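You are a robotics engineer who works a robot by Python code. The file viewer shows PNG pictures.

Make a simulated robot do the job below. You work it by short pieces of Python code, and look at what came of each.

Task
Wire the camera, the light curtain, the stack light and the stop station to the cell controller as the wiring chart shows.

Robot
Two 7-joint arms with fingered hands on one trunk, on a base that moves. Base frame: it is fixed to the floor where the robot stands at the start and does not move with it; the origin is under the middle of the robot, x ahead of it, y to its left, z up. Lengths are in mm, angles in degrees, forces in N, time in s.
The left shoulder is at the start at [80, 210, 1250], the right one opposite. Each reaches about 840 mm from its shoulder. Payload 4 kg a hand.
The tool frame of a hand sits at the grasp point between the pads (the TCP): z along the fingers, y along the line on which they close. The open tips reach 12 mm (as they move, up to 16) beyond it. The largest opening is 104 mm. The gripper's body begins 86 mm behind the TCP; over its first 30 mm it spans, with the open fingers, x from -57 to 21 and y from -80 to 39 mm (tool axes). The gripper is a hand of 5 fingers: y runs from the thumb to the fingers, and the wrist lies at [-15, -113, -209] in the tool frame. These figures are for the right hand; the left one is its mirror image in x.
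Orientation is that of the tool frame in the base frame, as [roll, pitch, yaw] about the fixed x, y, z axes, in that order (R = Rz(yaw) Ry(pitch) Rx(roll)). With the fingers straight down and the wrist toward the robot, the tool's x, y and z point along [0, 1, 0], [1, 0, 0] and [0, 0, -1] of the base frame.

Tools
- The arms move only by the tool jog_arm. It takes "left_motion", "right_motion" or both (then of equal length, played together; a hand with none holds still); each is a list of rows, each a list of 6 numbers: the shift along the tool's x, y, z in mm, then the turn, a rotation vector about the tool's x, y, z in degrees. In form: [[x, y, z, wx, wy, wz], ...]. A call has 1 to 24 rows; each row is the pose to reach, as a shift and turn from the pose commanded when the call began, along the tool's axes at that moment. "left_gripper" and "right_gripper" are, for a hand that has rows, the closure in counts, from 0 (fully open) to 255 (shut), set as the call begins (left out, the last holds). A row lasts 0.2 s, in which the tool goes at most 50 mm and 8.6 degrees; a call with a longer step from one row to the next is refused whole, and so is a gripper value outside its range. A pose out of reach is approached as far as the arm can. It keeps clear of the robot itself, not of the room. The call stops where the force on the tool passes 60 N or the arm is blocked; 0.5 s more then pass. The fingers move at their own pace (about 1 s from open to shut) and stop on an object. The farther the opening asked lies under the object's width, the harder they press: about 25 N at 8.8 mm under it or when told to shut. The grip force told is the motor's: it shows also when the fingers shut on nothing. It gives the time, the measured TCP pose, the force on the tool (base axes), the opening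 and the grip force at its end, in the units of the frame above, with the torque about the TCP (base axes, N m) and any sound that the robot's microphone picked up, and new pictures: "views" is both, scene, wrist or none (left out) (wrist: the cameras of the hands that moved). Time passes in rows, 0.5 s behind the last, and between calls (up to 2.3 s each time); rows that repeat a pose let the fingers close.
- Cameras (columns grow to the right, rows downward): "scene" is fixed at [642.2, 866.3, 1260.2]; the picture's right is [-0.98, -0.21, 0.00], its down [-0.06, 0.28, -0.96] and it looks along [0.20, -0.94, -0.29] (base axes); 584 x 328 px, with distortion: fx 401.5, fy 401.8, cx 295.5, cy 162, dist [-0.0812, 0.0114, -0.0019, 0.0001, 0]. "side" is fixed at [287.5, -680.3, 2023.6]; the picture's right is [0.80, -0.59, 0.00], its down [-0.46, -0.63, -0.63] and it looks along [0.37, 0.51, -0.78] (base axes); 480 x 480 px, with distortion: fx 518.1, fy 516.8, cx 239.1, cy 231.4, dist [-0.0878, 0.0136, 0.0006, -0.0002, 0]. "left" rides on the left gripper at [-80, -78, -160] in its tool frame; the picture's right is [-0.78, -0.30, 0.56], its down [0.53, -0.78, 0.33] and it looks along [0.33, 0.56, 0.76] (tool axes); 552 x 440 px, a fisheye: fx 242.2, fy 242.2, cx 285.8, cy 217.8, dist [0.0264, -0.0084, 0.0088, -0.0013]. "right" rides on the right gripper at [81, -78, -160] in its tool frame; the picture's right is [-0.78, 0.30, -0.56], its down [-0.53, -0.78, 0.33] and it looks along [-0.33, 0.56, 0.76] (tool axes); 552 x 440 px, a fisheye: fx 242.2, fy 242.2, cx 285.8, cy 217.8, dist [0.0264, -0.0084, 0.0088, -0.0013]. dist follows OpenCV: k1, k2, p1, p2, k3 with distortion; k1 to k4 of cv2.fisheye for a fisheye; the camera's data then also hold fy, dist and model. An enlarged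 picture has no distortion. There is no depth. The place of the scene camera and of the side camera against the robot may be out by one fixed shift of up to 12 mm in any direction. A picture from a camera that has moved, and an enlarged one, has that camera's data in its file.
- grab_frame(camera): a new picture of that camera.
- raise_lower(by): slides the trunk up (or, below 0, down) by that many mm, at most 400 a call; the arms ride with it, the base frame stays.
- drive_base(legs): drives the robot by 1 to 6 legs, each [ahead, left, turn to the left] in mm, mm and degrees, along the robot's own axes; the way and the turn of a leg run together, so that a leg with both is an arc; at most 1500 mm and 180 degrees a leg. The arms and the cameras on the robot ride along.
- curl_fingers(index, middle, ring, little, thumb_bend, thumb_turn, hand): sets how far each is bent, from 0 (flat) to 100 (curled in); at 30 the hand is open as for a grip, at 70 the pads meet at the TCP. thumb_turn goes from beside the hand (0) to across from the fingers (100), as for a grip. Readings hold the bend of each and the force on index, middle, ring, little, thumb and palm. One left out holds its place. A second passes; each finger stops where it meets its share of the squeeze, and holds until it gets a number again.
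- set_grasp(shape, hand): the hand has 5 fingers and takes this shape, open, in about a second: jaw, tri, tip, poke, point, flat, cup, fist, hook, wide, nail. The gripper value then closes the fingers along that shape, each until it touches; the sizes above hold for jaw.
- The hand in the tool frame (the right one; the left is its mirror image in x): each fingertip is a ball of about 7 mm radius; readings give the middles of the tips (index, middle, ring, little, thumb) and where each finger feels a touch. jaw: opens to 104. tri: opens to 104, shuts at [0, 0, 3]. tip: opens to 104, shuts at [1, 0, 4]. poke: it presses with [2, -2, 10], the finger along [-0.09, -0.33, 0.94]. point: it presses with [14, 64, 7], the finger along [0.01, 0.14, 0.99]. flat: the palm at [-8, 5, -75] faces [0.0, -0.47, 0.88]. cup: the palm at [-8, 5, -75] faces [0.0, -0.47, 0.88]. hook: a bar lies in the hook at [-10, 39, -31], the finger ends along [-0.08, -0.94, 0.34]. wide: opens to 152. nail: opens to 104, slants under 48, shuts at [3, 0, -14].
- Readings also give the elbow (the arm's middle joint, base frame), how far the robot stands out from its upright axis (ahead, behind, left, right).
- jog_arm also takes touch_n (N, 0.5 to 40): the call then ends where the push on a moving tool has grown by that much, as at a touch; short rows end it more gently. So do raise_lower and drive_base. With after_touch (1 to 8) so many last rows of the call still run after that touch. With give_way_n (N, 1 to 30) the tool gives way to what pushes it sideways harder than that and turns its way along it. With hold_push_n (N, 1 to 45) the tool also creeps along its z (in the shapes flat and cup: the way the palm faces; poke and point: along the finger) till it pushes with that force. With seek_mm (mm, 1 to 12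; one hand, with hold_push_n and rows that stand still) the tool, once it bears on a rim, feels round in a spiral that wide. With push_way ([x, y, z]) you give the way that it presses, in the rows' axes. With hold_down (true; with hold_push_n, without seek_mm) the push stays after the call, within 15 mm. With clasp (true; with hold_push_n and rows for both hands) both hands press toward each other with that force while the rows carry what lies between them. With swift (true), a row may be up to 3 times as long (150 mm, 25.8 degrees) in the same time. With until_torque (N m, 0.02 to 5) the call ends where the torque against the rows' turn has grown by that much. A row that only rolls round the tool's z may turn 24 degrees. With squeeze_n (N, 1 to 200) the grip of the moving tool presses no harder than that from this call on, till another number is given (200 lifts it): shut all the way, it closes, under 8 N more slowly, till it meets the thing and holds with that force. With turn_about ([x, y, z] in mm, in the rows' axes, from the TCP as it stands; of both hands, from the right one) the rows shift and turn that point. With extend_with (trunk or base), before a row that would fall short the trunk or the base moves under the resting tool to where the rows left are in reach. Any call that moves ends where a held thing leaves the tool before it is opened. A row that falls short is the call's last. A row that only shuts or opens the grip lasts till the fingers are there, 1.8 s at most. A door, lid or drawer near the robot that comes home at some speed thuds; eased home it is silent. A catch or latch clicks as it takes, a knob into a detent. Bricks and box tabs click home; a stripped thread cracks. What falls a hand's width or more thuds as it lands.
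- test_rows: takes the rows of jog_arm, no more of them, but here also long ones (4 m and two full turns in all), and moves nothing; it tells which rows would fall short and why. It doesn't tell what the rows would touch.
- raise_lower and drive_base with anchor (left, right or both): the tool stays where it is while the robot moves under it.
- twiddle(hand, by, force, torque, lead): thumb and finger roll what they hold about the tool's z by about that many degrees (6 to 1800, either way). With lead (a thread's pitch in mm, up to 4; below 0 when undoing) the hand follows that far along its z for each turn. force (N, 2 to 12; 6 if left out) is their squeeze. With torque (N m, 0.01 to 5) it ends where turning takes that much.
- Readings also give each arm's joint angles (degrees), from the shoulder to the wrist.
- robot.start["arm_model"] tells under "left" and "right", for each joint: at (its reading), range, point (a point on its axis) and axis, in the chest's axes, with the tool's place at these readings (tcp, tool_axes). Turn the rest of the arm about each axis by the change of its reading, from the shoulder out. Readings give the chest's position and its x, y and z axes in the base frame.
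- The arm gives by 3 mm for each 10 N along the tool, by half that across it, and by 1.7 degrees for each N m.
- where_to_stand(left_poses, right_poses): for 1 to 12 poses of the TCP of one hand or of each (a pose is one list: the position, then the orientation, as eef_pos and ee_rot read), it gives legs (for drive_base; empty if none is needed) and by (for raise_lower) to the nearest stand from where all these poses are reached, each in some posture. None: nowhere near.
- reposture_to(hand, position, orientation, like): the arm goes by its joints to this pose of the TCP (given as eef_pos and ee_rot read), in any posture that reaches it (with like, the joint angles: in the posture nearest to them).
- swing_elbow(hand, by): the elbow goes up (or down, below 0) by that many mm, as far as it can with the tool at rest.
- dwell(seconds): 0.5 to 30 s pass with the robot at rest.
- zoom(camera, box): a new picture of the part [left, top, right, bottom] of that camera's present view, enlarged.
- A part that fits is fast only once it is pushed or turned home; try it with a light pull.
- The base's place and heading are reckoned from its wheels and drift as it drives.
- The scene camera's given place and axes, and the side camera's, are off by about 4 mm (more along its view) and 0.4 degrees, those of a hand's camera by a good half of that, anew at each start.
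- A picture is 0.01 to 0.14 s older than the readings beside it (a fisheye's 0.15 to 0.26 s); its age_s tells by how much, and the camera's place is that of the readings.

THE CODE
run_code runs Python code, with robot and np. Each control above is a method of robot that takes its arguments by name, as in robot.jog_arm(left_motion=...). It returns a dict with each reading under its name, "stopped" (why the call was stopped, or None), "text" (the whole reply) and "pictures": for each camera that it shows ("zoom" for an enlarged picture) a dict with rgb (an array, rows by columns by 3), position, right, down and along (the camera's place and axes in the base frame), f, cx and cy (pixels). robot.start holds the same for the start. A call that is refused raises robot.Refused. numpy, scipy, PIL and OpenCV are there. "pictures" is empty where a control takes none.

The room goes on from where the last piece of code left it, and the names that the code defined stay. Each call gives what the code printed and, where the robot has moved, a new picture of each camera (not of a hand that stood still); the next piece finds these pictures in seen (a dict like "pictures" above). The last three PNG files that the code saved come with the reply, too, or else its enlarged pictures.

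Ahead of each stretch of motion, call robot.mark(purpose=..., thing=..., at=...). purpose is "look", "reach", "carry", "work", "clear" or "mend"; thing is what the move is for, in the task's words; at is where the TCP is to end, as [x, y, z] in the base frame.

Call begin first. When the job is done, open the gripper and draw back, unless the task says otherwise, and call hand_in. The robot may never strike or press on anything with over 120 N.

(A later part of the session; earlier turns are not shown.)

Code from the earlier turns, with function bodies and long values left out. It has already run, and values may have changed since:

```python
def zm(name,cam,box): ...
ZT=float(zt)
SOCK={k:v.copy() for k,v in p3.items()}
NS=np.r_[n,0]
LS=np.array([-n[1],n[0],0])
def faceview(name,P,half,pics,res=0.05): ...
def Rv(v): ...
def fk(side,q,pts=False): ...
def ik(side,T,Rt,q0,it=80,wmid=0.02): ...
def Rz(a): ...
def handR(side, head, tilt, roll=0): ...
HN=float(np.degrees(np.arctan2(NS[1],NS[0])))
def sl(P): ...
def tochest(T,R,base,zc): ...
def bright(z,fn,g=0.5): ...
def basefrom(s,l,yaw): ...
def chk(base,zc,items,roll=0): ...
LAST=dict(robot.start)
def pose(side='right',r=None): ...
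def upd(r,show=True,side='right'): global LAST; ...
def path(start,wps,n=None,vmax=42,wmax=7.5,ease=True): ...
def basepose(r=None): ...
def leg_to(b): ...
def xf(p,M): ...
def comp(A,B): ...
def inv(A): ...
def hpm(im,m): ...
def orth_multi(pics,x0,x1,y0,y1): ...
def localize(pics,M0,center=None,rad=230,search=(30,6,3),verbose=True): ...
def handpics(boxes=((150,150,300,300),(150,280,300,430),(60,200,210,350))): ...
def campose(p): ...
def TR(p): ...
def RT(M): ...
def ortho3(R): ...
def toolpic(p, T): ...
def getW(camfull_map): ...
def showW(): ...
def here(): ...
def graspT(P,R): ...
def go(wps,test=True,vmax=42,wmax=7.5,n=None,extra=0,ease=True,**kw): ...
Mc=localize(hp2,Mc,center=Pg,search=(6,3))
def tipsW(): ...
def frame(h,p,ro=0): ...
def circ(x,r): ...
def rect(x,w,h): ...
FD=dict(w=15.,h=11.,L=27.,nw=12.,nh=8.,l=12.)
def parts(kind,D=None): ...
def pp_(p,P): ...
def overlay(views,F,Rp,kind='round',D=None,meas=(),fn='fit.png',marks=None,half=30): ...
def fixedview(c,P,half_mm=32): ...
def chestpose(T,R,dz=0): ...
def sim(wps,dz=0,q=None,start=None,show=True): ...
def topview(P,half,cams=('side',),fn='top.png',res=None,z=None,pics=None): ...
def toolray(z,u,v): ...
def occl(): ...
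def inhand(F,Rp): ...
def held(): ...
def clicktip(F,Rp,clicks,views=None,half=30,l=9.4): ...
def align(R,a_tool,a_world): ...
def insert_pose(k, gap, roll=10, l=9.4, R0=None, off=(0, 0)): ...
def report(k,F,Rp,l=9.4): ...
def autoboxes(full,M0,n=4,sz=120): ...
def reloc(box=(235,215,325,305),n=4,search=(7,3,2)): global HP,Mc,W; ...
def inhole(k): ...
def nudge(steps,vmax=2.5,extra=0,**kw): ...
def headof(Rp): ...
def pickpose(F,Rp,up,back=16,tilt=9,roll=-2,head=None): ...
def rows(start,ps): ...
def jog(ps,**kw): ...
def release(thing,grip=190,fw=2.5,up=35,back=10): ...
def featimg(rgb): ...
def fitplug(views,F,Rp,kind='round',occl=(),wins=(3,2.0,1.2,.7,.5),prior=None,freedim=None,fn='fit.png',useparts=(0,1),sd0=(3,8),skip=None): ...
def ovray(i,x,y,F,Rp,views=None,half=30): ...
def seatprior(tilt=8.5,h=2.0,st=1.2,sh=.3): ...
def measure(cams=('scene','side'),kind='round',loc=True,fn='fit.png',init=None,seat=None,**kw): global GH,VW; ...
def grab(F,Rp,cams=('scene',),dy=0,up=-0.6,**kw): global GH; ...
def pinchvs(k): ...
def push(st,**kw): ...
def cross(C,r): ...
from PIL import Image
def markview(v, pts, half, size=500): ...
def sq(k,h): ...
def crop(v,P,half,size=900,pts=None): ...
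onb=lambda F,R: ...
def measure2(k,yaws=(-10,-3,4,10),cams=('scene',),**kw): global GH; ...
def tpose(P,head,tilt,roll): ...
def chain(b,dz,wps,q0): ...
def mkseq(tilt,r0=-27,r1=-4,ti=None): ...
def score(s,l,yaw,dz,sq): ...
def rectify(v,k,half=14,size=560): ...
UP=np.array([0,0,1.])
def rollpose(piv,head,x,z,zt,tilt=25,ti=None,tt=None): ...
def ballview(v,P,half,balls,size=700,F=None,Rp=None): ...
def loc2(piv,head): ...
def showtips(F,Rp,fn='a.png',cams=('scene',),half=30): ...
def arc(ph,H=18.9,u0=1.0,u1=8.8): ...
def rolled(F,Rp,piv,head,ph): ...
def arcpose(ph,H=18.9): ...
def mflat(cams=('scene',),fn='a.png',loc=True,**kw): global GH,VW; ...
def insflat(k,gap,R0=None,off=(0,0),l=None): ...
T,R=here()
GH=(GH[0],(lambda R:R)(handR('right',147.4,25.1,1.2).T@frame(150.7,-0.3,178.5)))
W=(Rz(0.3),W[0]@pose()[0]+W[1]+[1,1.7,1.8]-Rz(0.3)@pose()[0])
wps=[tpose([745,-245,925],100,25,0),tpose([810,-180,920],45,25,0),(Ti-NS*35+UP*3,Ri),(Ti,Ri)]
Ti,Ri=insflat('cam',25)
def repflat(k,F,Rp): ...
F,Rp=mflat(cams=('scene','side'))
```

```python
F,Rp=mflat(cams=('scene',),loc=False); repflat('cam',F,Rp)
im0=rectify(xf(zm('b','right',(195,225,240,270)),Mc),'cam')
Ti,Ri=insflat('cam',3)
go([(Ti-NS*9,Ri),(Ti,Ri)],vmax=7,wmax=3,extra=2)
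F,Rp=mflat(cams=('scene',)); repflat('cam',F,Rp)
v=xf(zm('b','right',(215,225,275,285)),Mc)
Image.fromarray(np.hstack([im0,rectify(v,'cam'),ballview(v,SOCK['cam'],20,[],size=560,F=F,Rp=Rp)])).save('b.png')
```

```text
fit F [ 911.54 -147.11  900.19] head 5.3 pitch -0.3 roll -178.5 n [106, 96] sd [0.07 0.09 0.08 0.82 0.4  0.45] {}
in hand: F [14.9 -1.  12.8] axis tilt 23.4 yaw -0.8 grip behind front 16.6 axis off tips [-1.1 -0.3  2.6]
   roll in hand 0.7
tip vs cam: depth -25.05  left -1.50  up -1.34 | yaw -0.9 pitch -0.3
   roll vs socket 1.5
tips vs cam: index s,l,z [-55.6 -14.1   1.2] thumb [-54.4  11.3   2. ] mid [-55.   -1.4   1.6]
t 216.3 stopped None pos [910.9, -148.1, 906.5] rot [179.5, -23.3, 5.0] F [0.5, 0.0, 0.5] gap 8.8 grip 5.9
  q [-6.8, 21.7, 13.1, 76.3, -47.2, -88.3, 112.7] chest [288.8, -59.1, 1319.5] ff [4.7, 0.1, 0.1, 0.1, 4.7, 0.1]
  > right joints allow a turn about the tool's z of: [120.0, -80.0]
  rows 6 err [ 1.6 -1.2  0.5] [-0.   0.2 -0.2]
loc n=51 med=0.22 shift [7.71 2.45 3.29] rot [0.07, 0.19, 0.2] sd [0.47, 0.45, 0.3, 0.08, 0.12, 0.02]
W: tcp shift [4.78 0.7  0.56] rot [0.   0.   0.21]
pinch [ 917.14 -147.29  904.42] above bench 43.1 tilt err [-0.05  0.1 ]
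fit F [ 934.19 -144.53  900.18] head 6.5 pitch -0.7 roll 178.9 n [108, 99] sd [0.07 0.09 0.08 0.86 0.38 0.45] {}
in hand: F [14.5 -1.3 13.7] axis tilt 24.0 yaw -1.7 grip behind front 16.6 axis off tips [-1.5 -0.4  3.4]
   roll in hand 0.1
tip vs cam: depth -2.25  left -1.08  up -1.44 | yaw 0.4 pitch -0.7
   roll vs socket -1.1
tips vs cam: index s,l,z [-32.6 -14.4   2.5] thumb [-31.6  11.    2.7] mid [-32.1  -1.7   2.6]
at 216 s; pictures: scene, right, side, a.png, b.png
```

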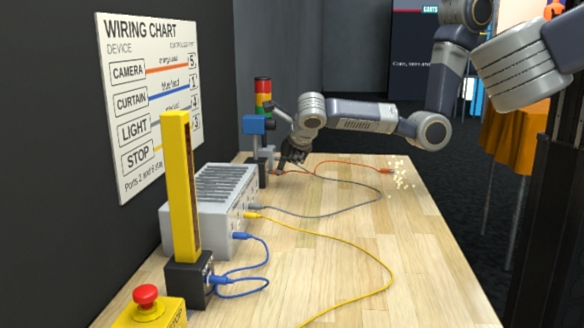

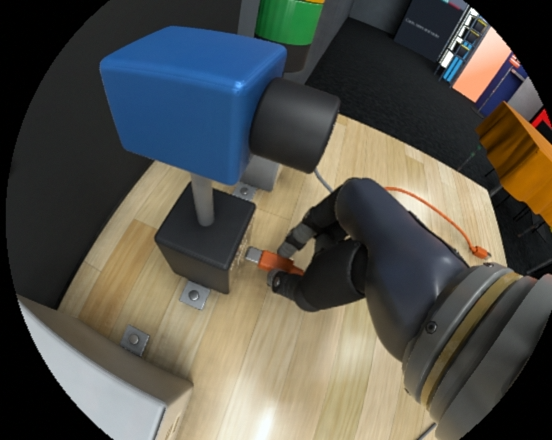

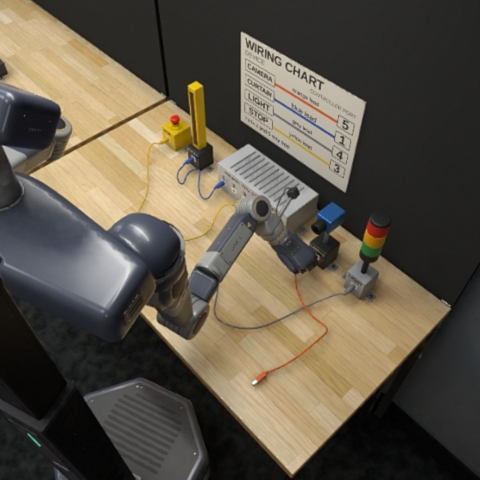

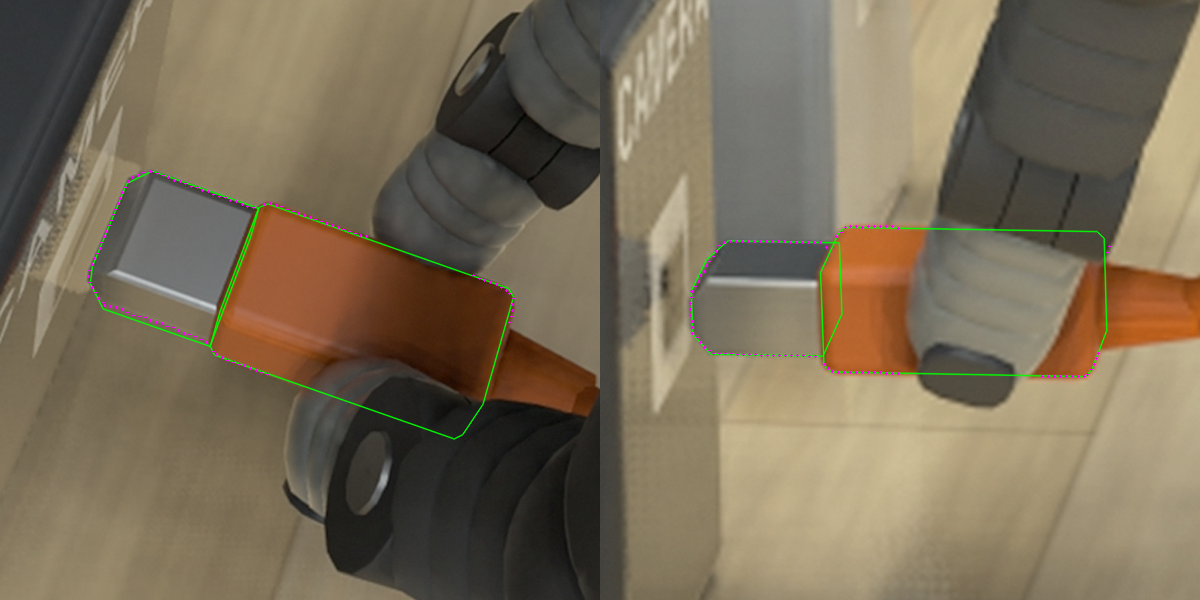

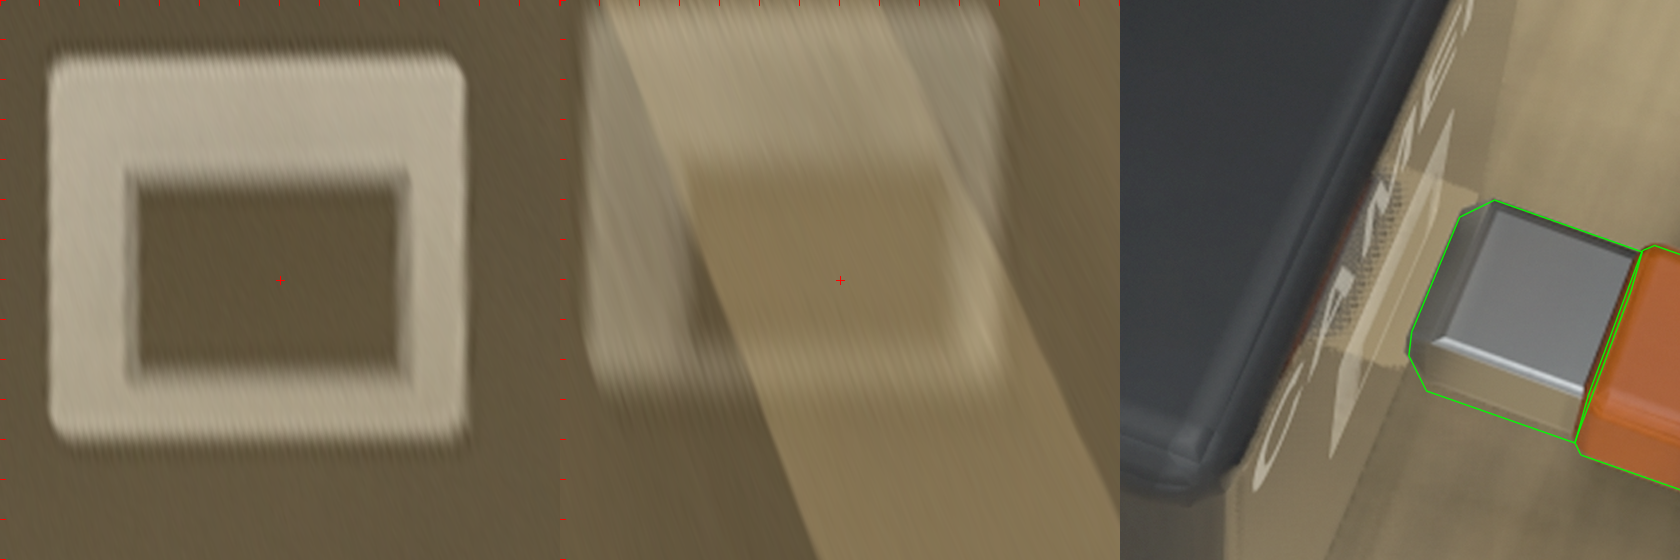

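```python
T,R=here(); robot.mark(purpose='work',thing='orange plug into the camera socket',at=[float(x) for x in T+NS*15.5+LS*1.5+UP*1.4])
push([(0.5,1.2,1.1),(1.5,1.55,1.4)]+[(s,1.55,1.4) for s in (3,4.7,6.5,8.3,10.1,11.9,13.7)],touch_n=3.5)
F,Rp=mflat(cams=('scene',),useparts=(0,)); repflat('cam',F,Rp)
```

```text
t 218.5 stopped stopped in row 8 (right hand): the force on the tool changed by as much as was asked; the commanded pose now lies on the row's line, as far along as the tool got pos [917.1, -145.6, 907.8] rot [179.5, -23.3, 5.0] F [-1.7, 0.0, -0.4] gap 11.2 grip 9.4
  q [-6.6, 23.2, 13.1, 74.6, -47.5, -88.1, 112.8] chest [288.5, -59.2, 1319.5] ff [7.9, 0.0, 0.0, 0.0, 7.4, 0.1]
  > right joints allow a turn about the tool's z of: [110.0, -80.0]
  > stopped in row 8 (right hand): the force on the tool changed by as much as was asked; the commanded pose now lies on the row's line, as far along as the tool got
  moved s,l,z 6.4 1.8 1.3 | force s,l,z -1.7 0.2 -0.4 tips [0.2, 11.1, 3.9] [-0.4, -12.2, 2.5]
loc n=48 med=0.23 shift [7.3  2.7  2.63] rot [-0.08, 0.27, 0.22] sd [0.49, 0.49, 0.36, 0.08, 0.13, 0.04]
W: tcp shift [5.38 1.59 0.35] rot [0.   0.   0.29]
pinch [ 923.94 -143.9   905.51] above bench 44.2 tilt err [-0.16  0.1 ]
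fit F [ 940.   -141.53  901.76] head 5.5 pitch -2.4 roll 178.9 n [40, 39] sd [0.13 0.14 0.14 1.18 0.62 0.68] {}
in hand: F [13.7 -1.  12.8] axis tilt 25.7 yaw -0.4 grip behind front 16.6 axis off tips [-1.2 -0.3  2.4]
   roll in hand -0.4
tip vs cam: depth 3.84  left 1.02  up -0.25 | yaw -0.7 pitch -2.4
   roll vs socket -1.1
tips vs cam: index s,l,z [-25.6 -10.5   3.3] thumb [-26.3  12.8   4.1] mid [-25.9   1.1   3.7]
at 218 s; pictures: scene, right, side, a.png
```

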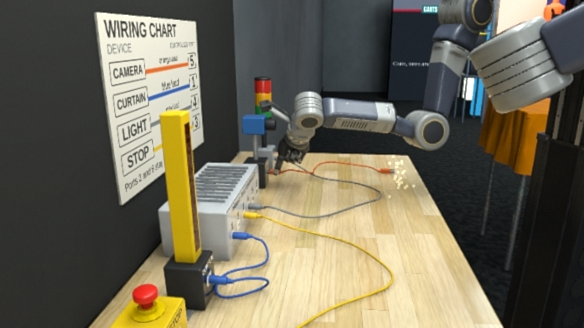

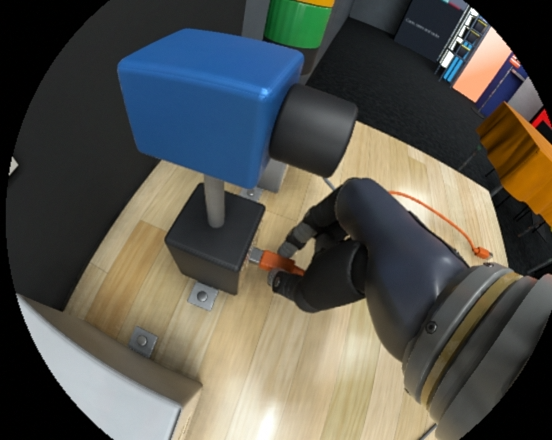

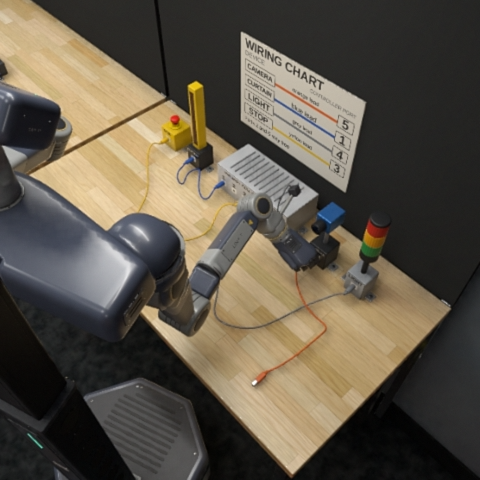

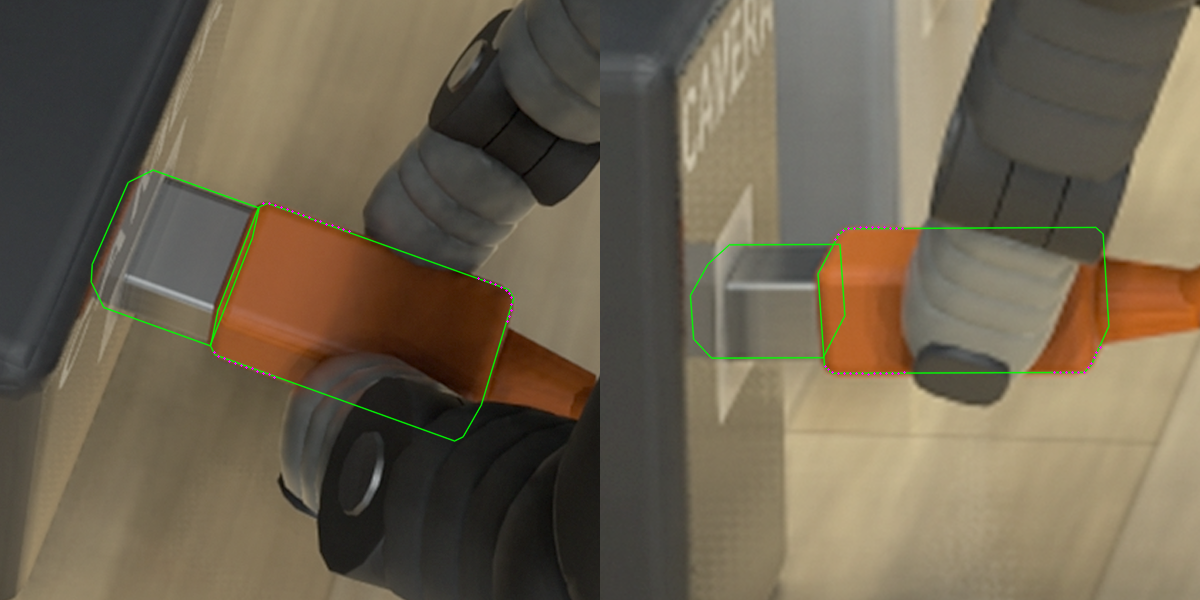

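```python
push([(0.5,-.2,-.7),(1.2,-.2,-1.1),(2.5,-.1,-1.1)]+[(s,0.08*(s-2.5),-1.1) for s in (4.5,6.5,8.5,10.5,12.5,14.5,16.5)],right_gripper=255,squeeze_n=16,touch_n=17)
print(LAST.get('right_touch'))
F,Rp=mflat(cams=('scene',),useparts=(0,)); repflat('cam',F,Rp)
```

```text
t 220.8 stopped None pos [928.7, -143.8, 906.8] rot [179.3, -23.2, 5.2] F [-10.8, -1.5, 1.6] gap 10.5 grip 15.6
  q [-5.6, 25.6, 13.1, 71.1, -48.0, -86.9, 112.7] chest [285.1, -59.3, 1317.9] ff [15.0, 0.1, 0.0, 0.1, 14.3, 0.0]
  > right joints allow a turn about the tool's z of: [100.0, -80.0]
  moved s,l,z 11.7 0.6 -1.0 | force s,l,z -10.9 -0.4 1.6 tips [1.0, 11.8, 3.2] [-1.3, -12.4, 3.3]
[[1.1, 6.5, 3.3], None, None, None, [-1.0, -7.3, 2.5]]
loc n=41 med=0.19 shift [6.25 2.88 3.76] rot [-0.06, 0.06, 0.39] sd [0.56, 0.8, 0.45, 0.13, 0.15, 0.11]
W: tcp shift [4.1  1.37 1.74] rot [0.   0.   0.34]
pinch [ 934.25 -142.33  905.9 ] above bench 44.6 tilt err [-0.22 -0.05]
fit F [ 949.35 -140.7   901.3 ] head 4.5 pitch 2.8 roll -161.9 n [37, 40] sd [0.27 0.25 0.19 1.17 0.67 0.88] {}
in hand: F [12.4 -0.3 13.2] axis tilt 20.4 yaw 0.8 grip behind front 15.3 axis off tips [-1.7 -0.2  4.6]
   roll in hand 17.4
tip vs cam: depth 13.21  left 0.63  up 0.49 | yaw -1.6 pitch 2.8
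   roll vs socket 18.1
tips vs cam: index s,l,z [-14.7 -10.8   4.7] thumb [-16.4  13.4   3.4] mid [-15.6   1.3   4. ]
at 221 s; pictures: scene, right, side, a.png
```

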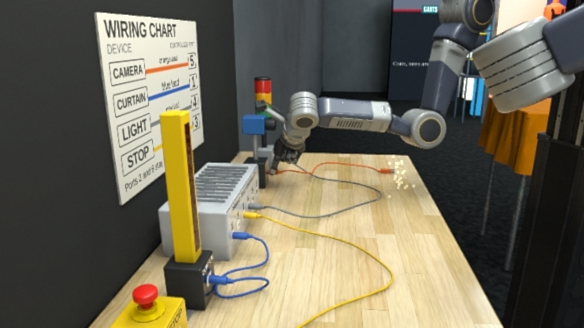

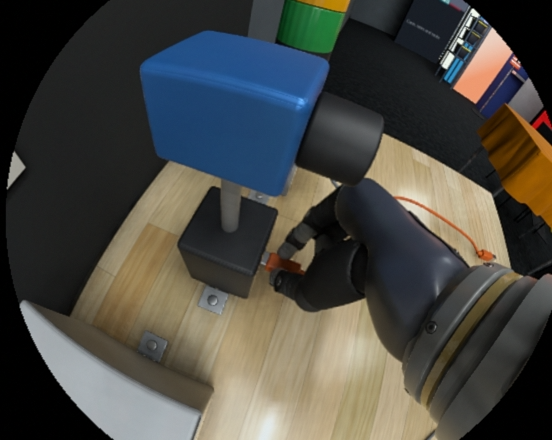

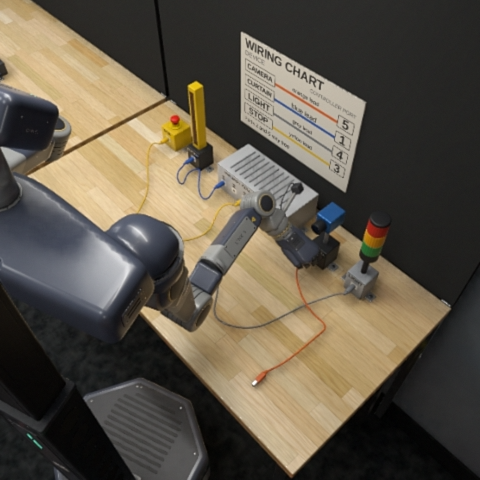

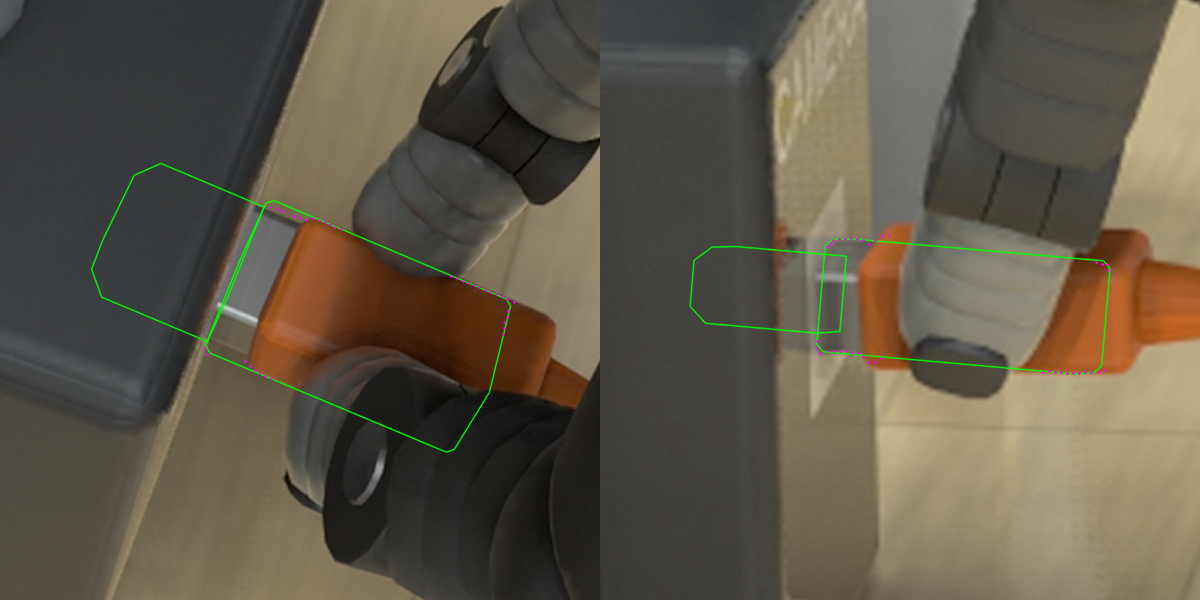

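```python
FDb=dict(FD)
def inflat(k):
    def pr(F,R):
        d=F+R[:,0]*6-SOCK[k]; y=R[:,1]
        return [d@LS/.4,d[2]/.3,y[2]/.03]
    return pr
F,Rp=mflat(cams=('scene',),useparts=(0,),loc=False,init=(SOCK['cam']-NS*4.3,frame(HN,0,180)),prior=inflat('cam')); repflat('cam',F,Rp)
push([(0,0,0),(0.3,0,0),(1.8,.1,0),(3.6,.2,0),(5.4,.3,0),(7.2,.4,0),(9,.5,0)],right_gripper=255,squeeze_n=23,touch_n=12)
print(LAST.get('right_touch'))
F,Rp=mflat(cams=('scene',),useparts=(0,),init=(SOCK['cam']-NS*1,frame(HN,0,180)),prior=inflat('cam'),fn='b.png'); repflat('cam',F,Rp)
```

```text
fit F [ 944.85 -141.11  901.41] head 2.1 pitch -1.4 roll -179.6 n [36, 41] sd [0.12 0.18 0.16 1.   0.47 0.57] {}
in hand: F [ 8.3 -0.3 11.3] axis tilt 24.6 yaw 3.5 grip behind front 11.1 axis off tips [-1.6 -0.6  3.5]
   roll in hand -0.3
tip vs cam: depth 8.68  left 0.14  up -0.39 | yaw -4.1 pitch -1.4
   roll vs socket 0.4
tips vs cam: index s,l,z [-14.7 -10.8   4.7] thumb [-16.4  13.4   3.4] mid [-15.6   1.3   4. ]
t 222.7 stopped None pos [934.2, -145.2, 908.1] rot [179.3, -23.1, 5.1] F [-16.7, -2.2, 2.8] gap 9.5 grip 23.1
  q [-4.8, 27.4, 13.1, 68.6, -48.3, -86.2, 112.7] chest [284.5, -58.7, 1319.6] ff [22.0, 0.0, 0.1, 0.0, 22.4, 0.0]
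  > right joints allow a turn about the tool's z of: [90.0, -80.0]
  > heard: snap
  moved s,l,z 5.3 -2.0 1.3 | force s,l,z -16.8 -0.5 2.8 tips [1.0, 11.8, 3.2] [-3.2, -9.6, 2.1]
[[1.3, 6.4, 3.7], None, None, None, [-3.8, -7.0, 2.4]]
loc n=37 med=0.22 shift [6.43 1.18 3.46] rot [0.02, 0.2, 0.24] sd [0.57, 0.7, 0.49, 0.11, 0.15, 0.1]
W: tcp shift [5.14 2.21 0.21] rot [0.  0.  0.2]
pinch [ 940.79 -142.89  905.67] above bench 44.3 tilt err [-0.17  0.17]
fit F [ 949.39 -141.4   901.26] head 6.4 pitch -0.8 roll -179.6 n [33, 45] sd [0.13 0.17 0.15 1.   0.48 0.57] {}
in hand: F [ 6.6 -0.8 10.5] axis tilt 23.9 yaw -1.5 grip behind front 10.2 axis off tips [-1.7 -1.6  3.7]
   roll in hand 1.5
tip vs cam: depth 13.20  left 0.37  up -0.39 | yaw 0.2 pitch -0.8
   roll vs socket 0.4
tips vs cam: index s,l,z [ -8.3 -12.1   4.4] thumb [-12.2   9.4   3.6] mid [-10.3  -1.3   4. ]
at 223 s; pictures: scene, right, side, a.png, b.png
```

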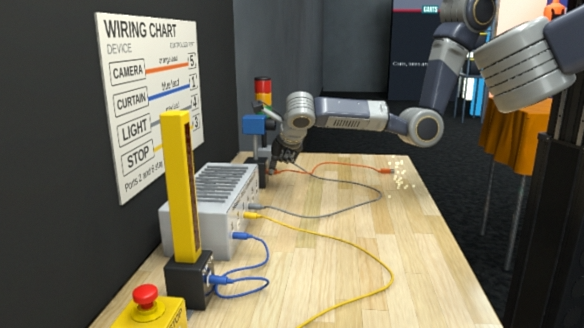

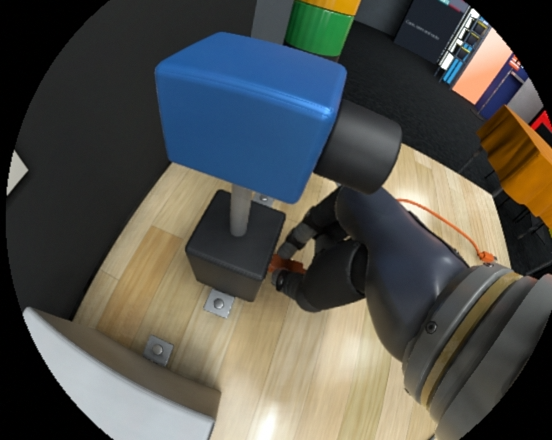

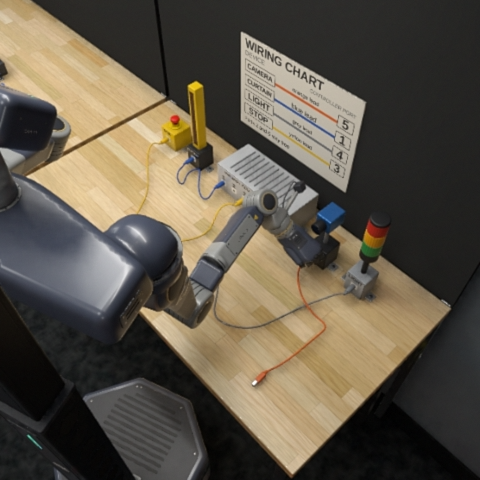

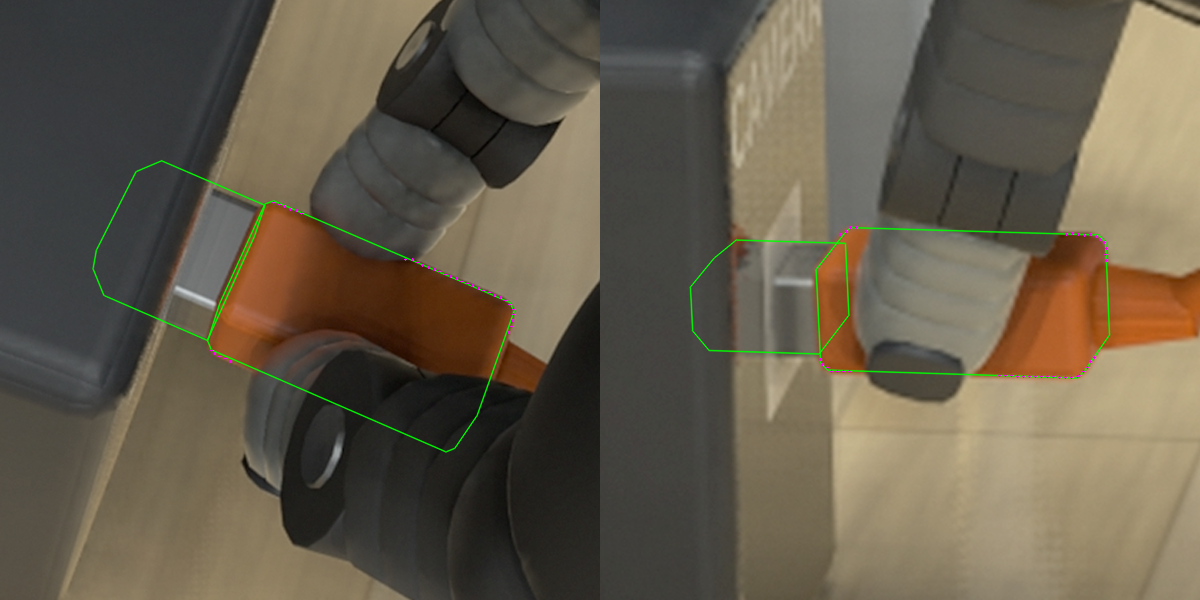

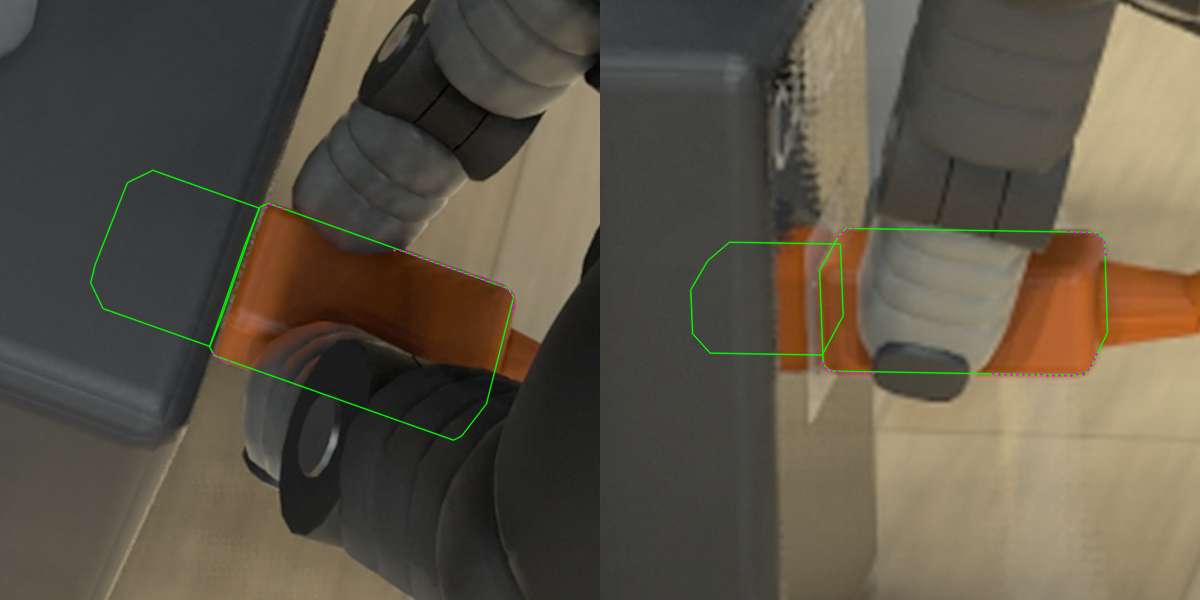

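```python
T,R=here(); robot.mark(purpose='work',thing='light pull on the orange plug in the camera',at=[float(x) for x in T-NS*4])
nudge([(-12,-1.2,0.4)],vmax=3,extra=1)
F,Rp=mflat(cams=('scene',),useparts=(0,),init=(SOCK['cam'],frame(HN,0,180)),prior=inflat('cam'),fn='b.png'); repflat('cam',F,Rp)
PO=np.array([635,-322,ZT+7])
vs=[fixedview('side',PO,55),fixedview('scene',PO,55)]
Image.fromarray(np.hstack([crop(v,PO,52,800,pts=[PO,PO+[20,0,0]])[0] for v in vs])).save('a.png')
```

```text
t 224.3 stopped None pos [933.2, -143.5, 906.5] rot [179.4, -23.5, 5.4] F [2.6, -1.3, -1.7] gap 9.4 grip 22.9
  q [-5.5, 25.5, 13.1, 71.4, -48.0, -86.4, 112.7] chest [289.0, -57.9, 1318.9] ff [18.7, 0.1, 0.0, 0.0, 17.5, 0.0]
  > right joints allow a turn about the tool's z of: [100.0, -80.0]
  rows 6 err [10.8  4.2 -2. ] [ 0.1 -0.4  0.3]
  moved s,l,z -0.8 1.8 -1.6 | force s,l,z 2.5 -1.6 -1.7 tips [2.0, 11.2, 3.7] [-1.0, -10.9, 1.8]
loc n=45 med=0.18 shift [6.98 0.92 4.13] rot [0.17, 0.16, 0.24] sd [0.39, 0.47, 0.31, 0.06, 0.1, 0.05]
W: tcp shift [4.01 0.5  1.49] rot [0.  0.  0.2]
pinch [ 938.67 -142.89  905.36] above bench 44.0 tilt err [ 0.07 -0.06]
fit F [ 949.45 -141.39  901.13] head 6.3 pitch 0.2 roll -179.5 n [32, 47] sd [0.12 0.17 0.15 0.98 0.47 0.55] {}
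in hand: F [ 8.6 -0.5 11.2] axis tilt 23.3 yaw -1.1 grip behind front 10.8 axis off tips [-1.8 -0.5  4.2]
   roll in hand 1.3
tip vs cam: depth 13.26  left 0.35  up -0.29 | yaw 0.2 pitch 0.2
   roll vs socket 0.5
tips vs cam: index s,l,z [ -9.2 -11.2   4. ] thumb [-12.4  10.9   4.4] mid [-10.8  -0.2   4.2]
at 224 s; pictures: scene, right, side, b.png, a.png
```

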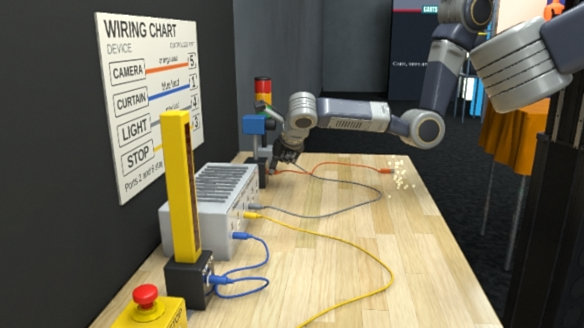

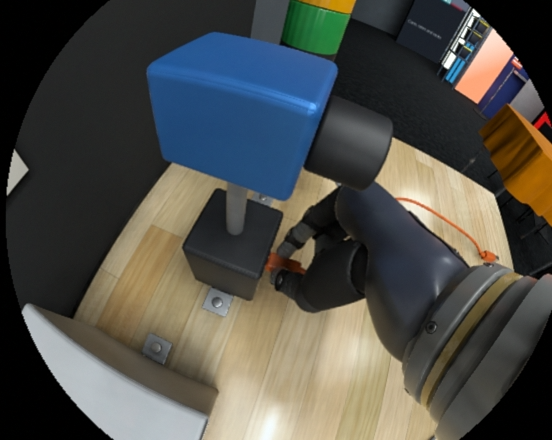

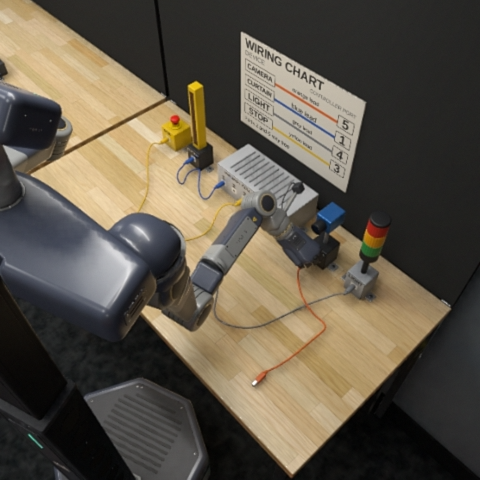

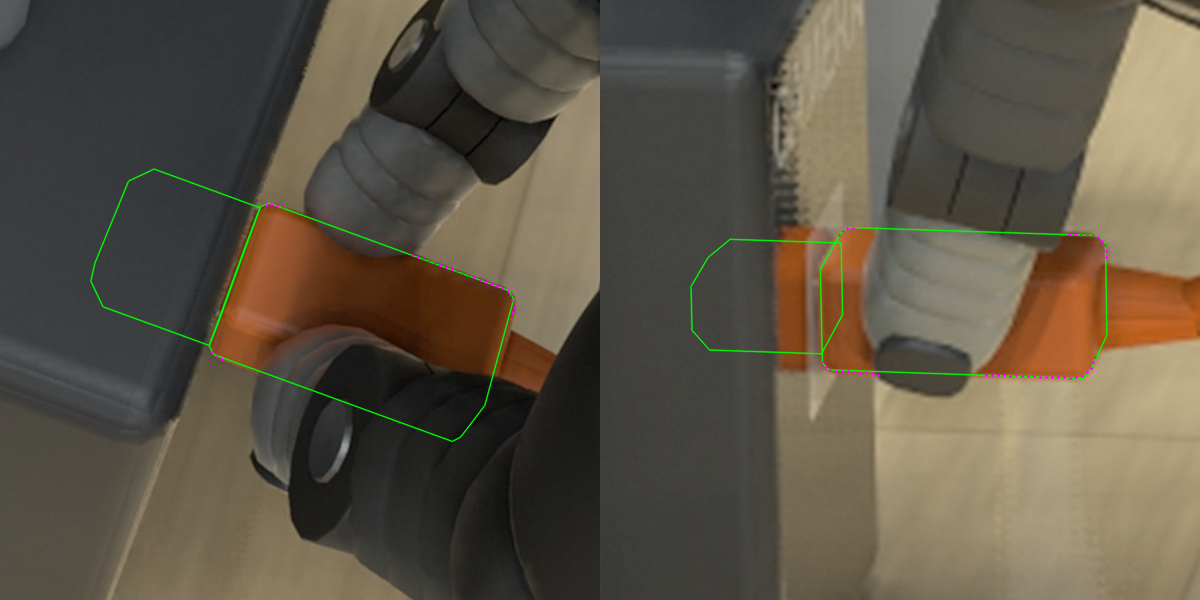

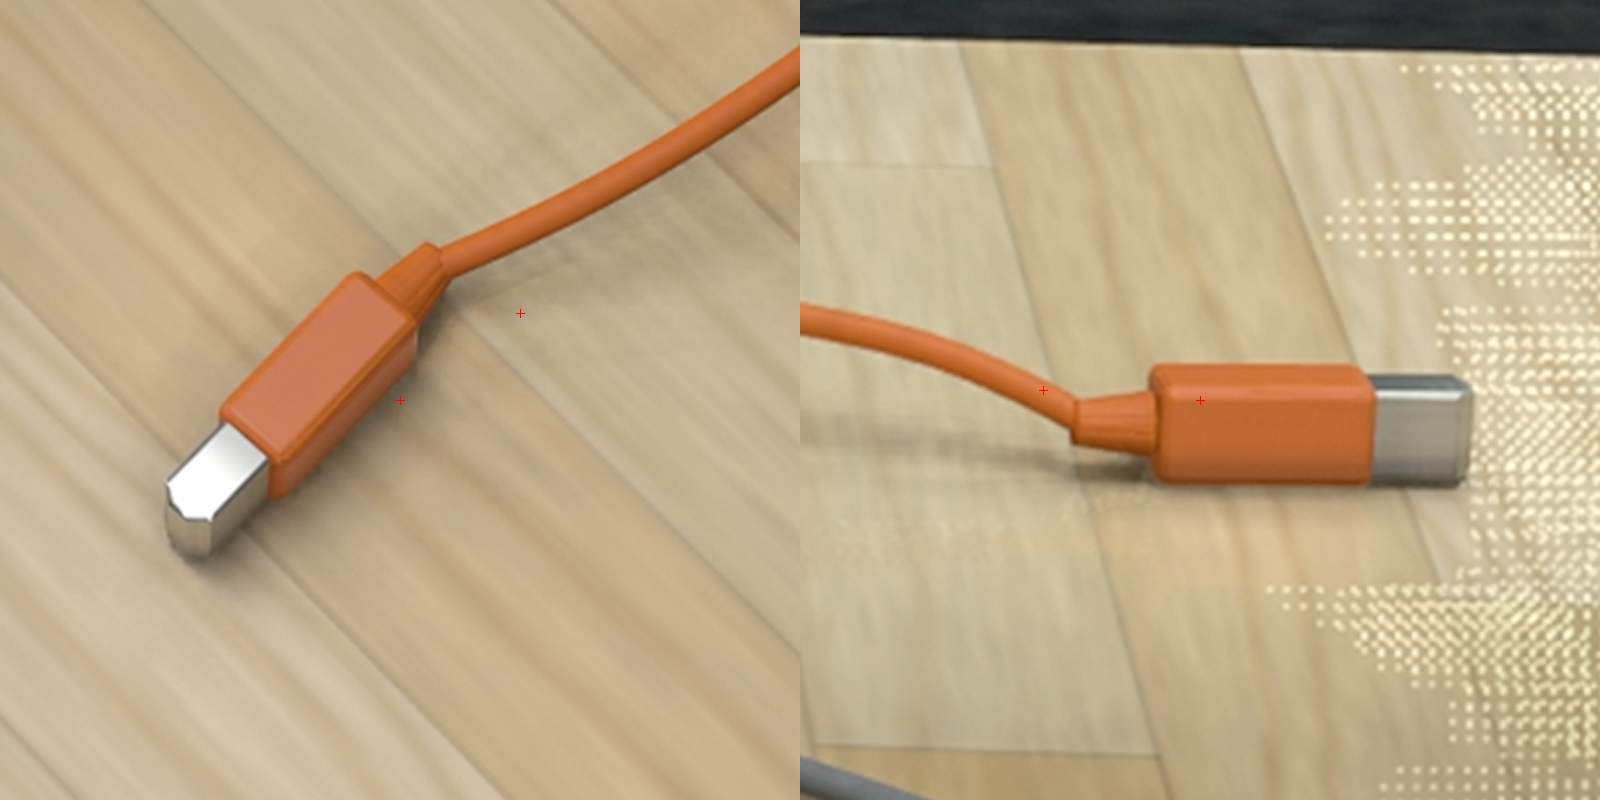

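```python
P2=np.array([615,-314,ZT+6.9])
V2=[fixedview('side',P2+[6,0,0],35),fixedview('scene',P2+[6,0,0],35)]
FO2,RO2=fitplug(V2,P2,frame(189,0,90),kind='flat',fn='a.png',sd0=(6,15),wins=(5,3,2,1.2,.7,.5))
h2=headof(RO2)%360; ax2=Rz(h2)@np.array([1.,0,0]); er2=Rz(h2)@np.array([0,-1.,0])
piv2=FO2-ax2*18.5+er2*5.6; piv2[2]=ZT
T0,R0_=rollpose(piv2,h2,-0.8,19.5,10.6)
T,R=here()
ps0=[(T+NS*1.5,R),(T+NS*1.5,R),(T-NS*4+UP*10,R),(T-NS*18+UP*26,R)]
wps=[(T-NS*60+UP*50,R),tpose([770,-225,975],70,24,-3),tpose([680,-300,955],150,25,-14),(T0+UP*40,R0_),(T0+UP*14,R0_)]
o=sim(wps); print(o[::3].round())
ps=path(ps0[-1],wps,vmax=40,wmax=7.5); print(len(ps))
print(robot.test_rows(right_motion=rows((T,R),ps[1::2]+ps[-1:]))['text'])
```

```text
fit F [ 614.3  -316.37  867.86] head -170.3 pitch -1.1 roll 91.2 n [155, 164] sd [0.08 0.05 0.05 0.48 0.23 0.21] {}
28 end [ -75  -56   76   59  110 -107 -108    0    0] min [ -75  -57   20   59  -52 -108 -108] max [-12  24  89 126 111 -55 109   0   0]
[[ -12.   24.   20.   78.  -50.  -89.  109.    0.    0.]
 [ -32.    8.   37.  105.  -44.  -89.   93.    0.    0.]
 [ -28.  -14.   38.  121.  -21.  -76.   77.    0.    0.]
 [ -23.  -30.   49.  126.   14.  -59.   47.    0.    0.]
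 [ -18.  -35.   62.  119.   57.  -58.    0.    0.    0.]
 [ -27.  -34.   80.  107.   81.  -76.  -32.    0.    0.]
 [ -42.  -42.   89.   93.   97.  -86.  -54.    0.    0.]
 [ -54.  -50.   89.   81.  106.  -97.  -74.    0.    0.]
 [ -65.  -56.   82.   70.  111. -106.  -93.    0.    0.]
 [ -75.  -56.   76.   59.  110. -107. -108.    0.    0.]]
27
every row is in reach
right fingertips at the last pose, as now bent (base frame): [[622.0, -310.0, 894.0], [663.0, -335.0, 938.0], [681.0, -334.0, 937.0], [693.0, -332.0, 935.0], [629.0, -330.0, 886.0]]
at 224 s; pictures: scene, side, a.png
```

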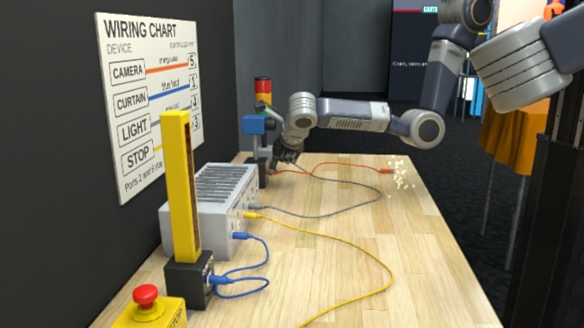

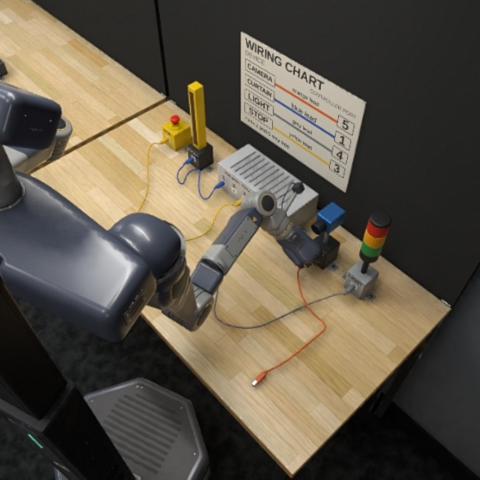

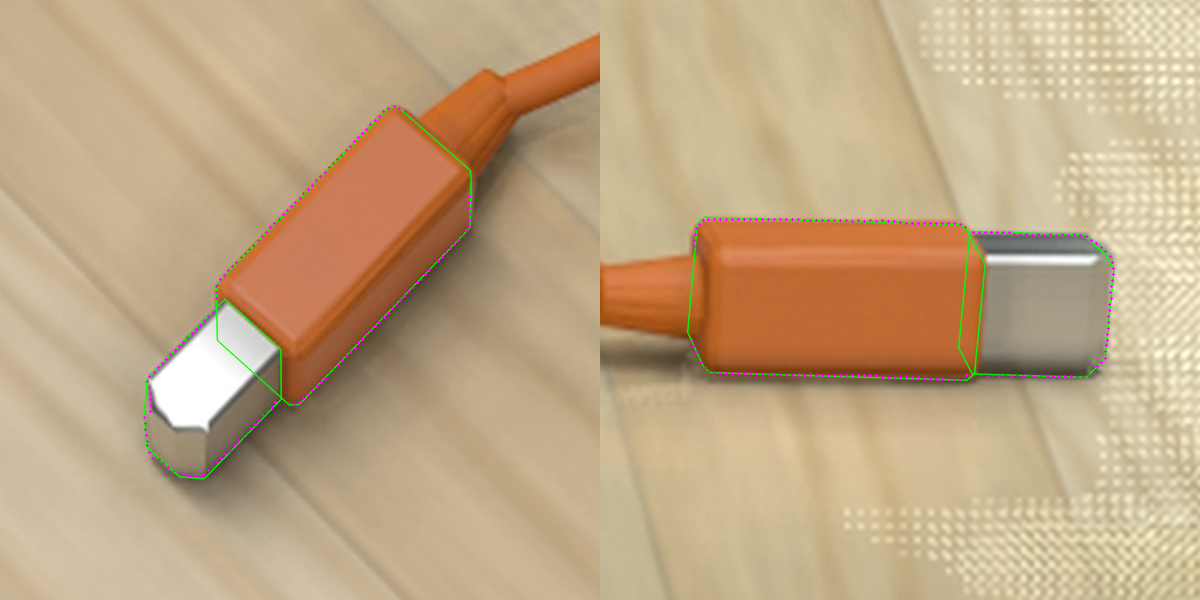

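```python
T,R=here()
robot.mark(purpose='clear',thing='orange plug in the camera',at=[float(x) for x in wps[1][0]])
ps=ps0+path(ps0[-1],wps[:2],vmax=40,wmax=7.5,ease=False)
jog(ps,right_gripper=203)
robot.mark(purpose='reach',thing='orange lead, second plug (to roll it flat)',at=[float(x) for x in T0])
go(wps[2:],vmax=36,wmax=7.5,extra=2,right_gripper=223,squeeze_n=10)
print(LAST['right_fingertips'])
reloc(search=(12,4,2))
vs=showtips(FO2,RO2,cams=('scene','side'))
FO2b,RO2b=fitplug(vs,FO2,RO2,kind='flat',occl=occl(),fn='b.png'); loc2(piv2,h2)
```

```text
t 227.8 stopped None pos [763.6, -226.2, 974.8] rot [176.9, -23.9, 71.2] F [-0.3, 0.2, 0.2] gap 21.2 grip 0.0
  q [-8.6, -26.6, 45.0, 125.6, 25.0, -59.9, 26.8] chest [286.5, -58.3, 1319.4] ff [0.1, 0.0, 0.1, 0.0, 0.0, 0.1]
  > right joints allow a turn about the tool's z of: [70.0, -230.0]
t 232.3 stopped None pos [630.3, -322.9, 892.9] rot [157.3, -23.2, -161.4] F [-0.3, -0.3, 0.7] gap 13.7 grip 0.1
  q [-73.0, -52.2, 81.2, 59.8, 104.3, -109.7, -106.8] chest [287.6, -59.9, 1318.4] ff [0.0, 0.0, 0.0, 0.1, 0.1, 0.0]
  > right joints allow a turn about the tool's z of: [260.0, -70.0]
  rows 19 err [-0.3 -1.8  1.1] [ 0.  -0.1 -0.2]
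[[0.9, 12.6, 4.2], [-8.3, -4.4, -47.4], [-25.2, -7.5, -55.5], [-35.9, -7.5, -61.8], [0.4, -14.3, 2.8]]
loc n=66 med=0.13 shift [ 2.59 -2.39  2.61] rot [-0.22, -0.02, 0.21] sd [0.27, 0.25, 0.16, 0.05, 0.07, 0.02]
W: tcp shift [ 4.63  0.56 -0.04] rot [0.   0.   0.29]
pinch [ 633.26 -321.69  890.44] above bench 29.1 tilt err [-0.01 -0.07]
fit F [ 614.33 -316.31  868.02] head -170.5 pitch -0.9 roll 91.0 n [121, 164, 132] sd [0.07 0.05 0.05 0.5  0.22 0.21] {}
tips (along, right, up): [array([ 1.7, -1.9, 32.8]), array([  0.7, -27.5,  24.2])]
at 232 s; pictures: scene, right, side, a.png, b.png
```

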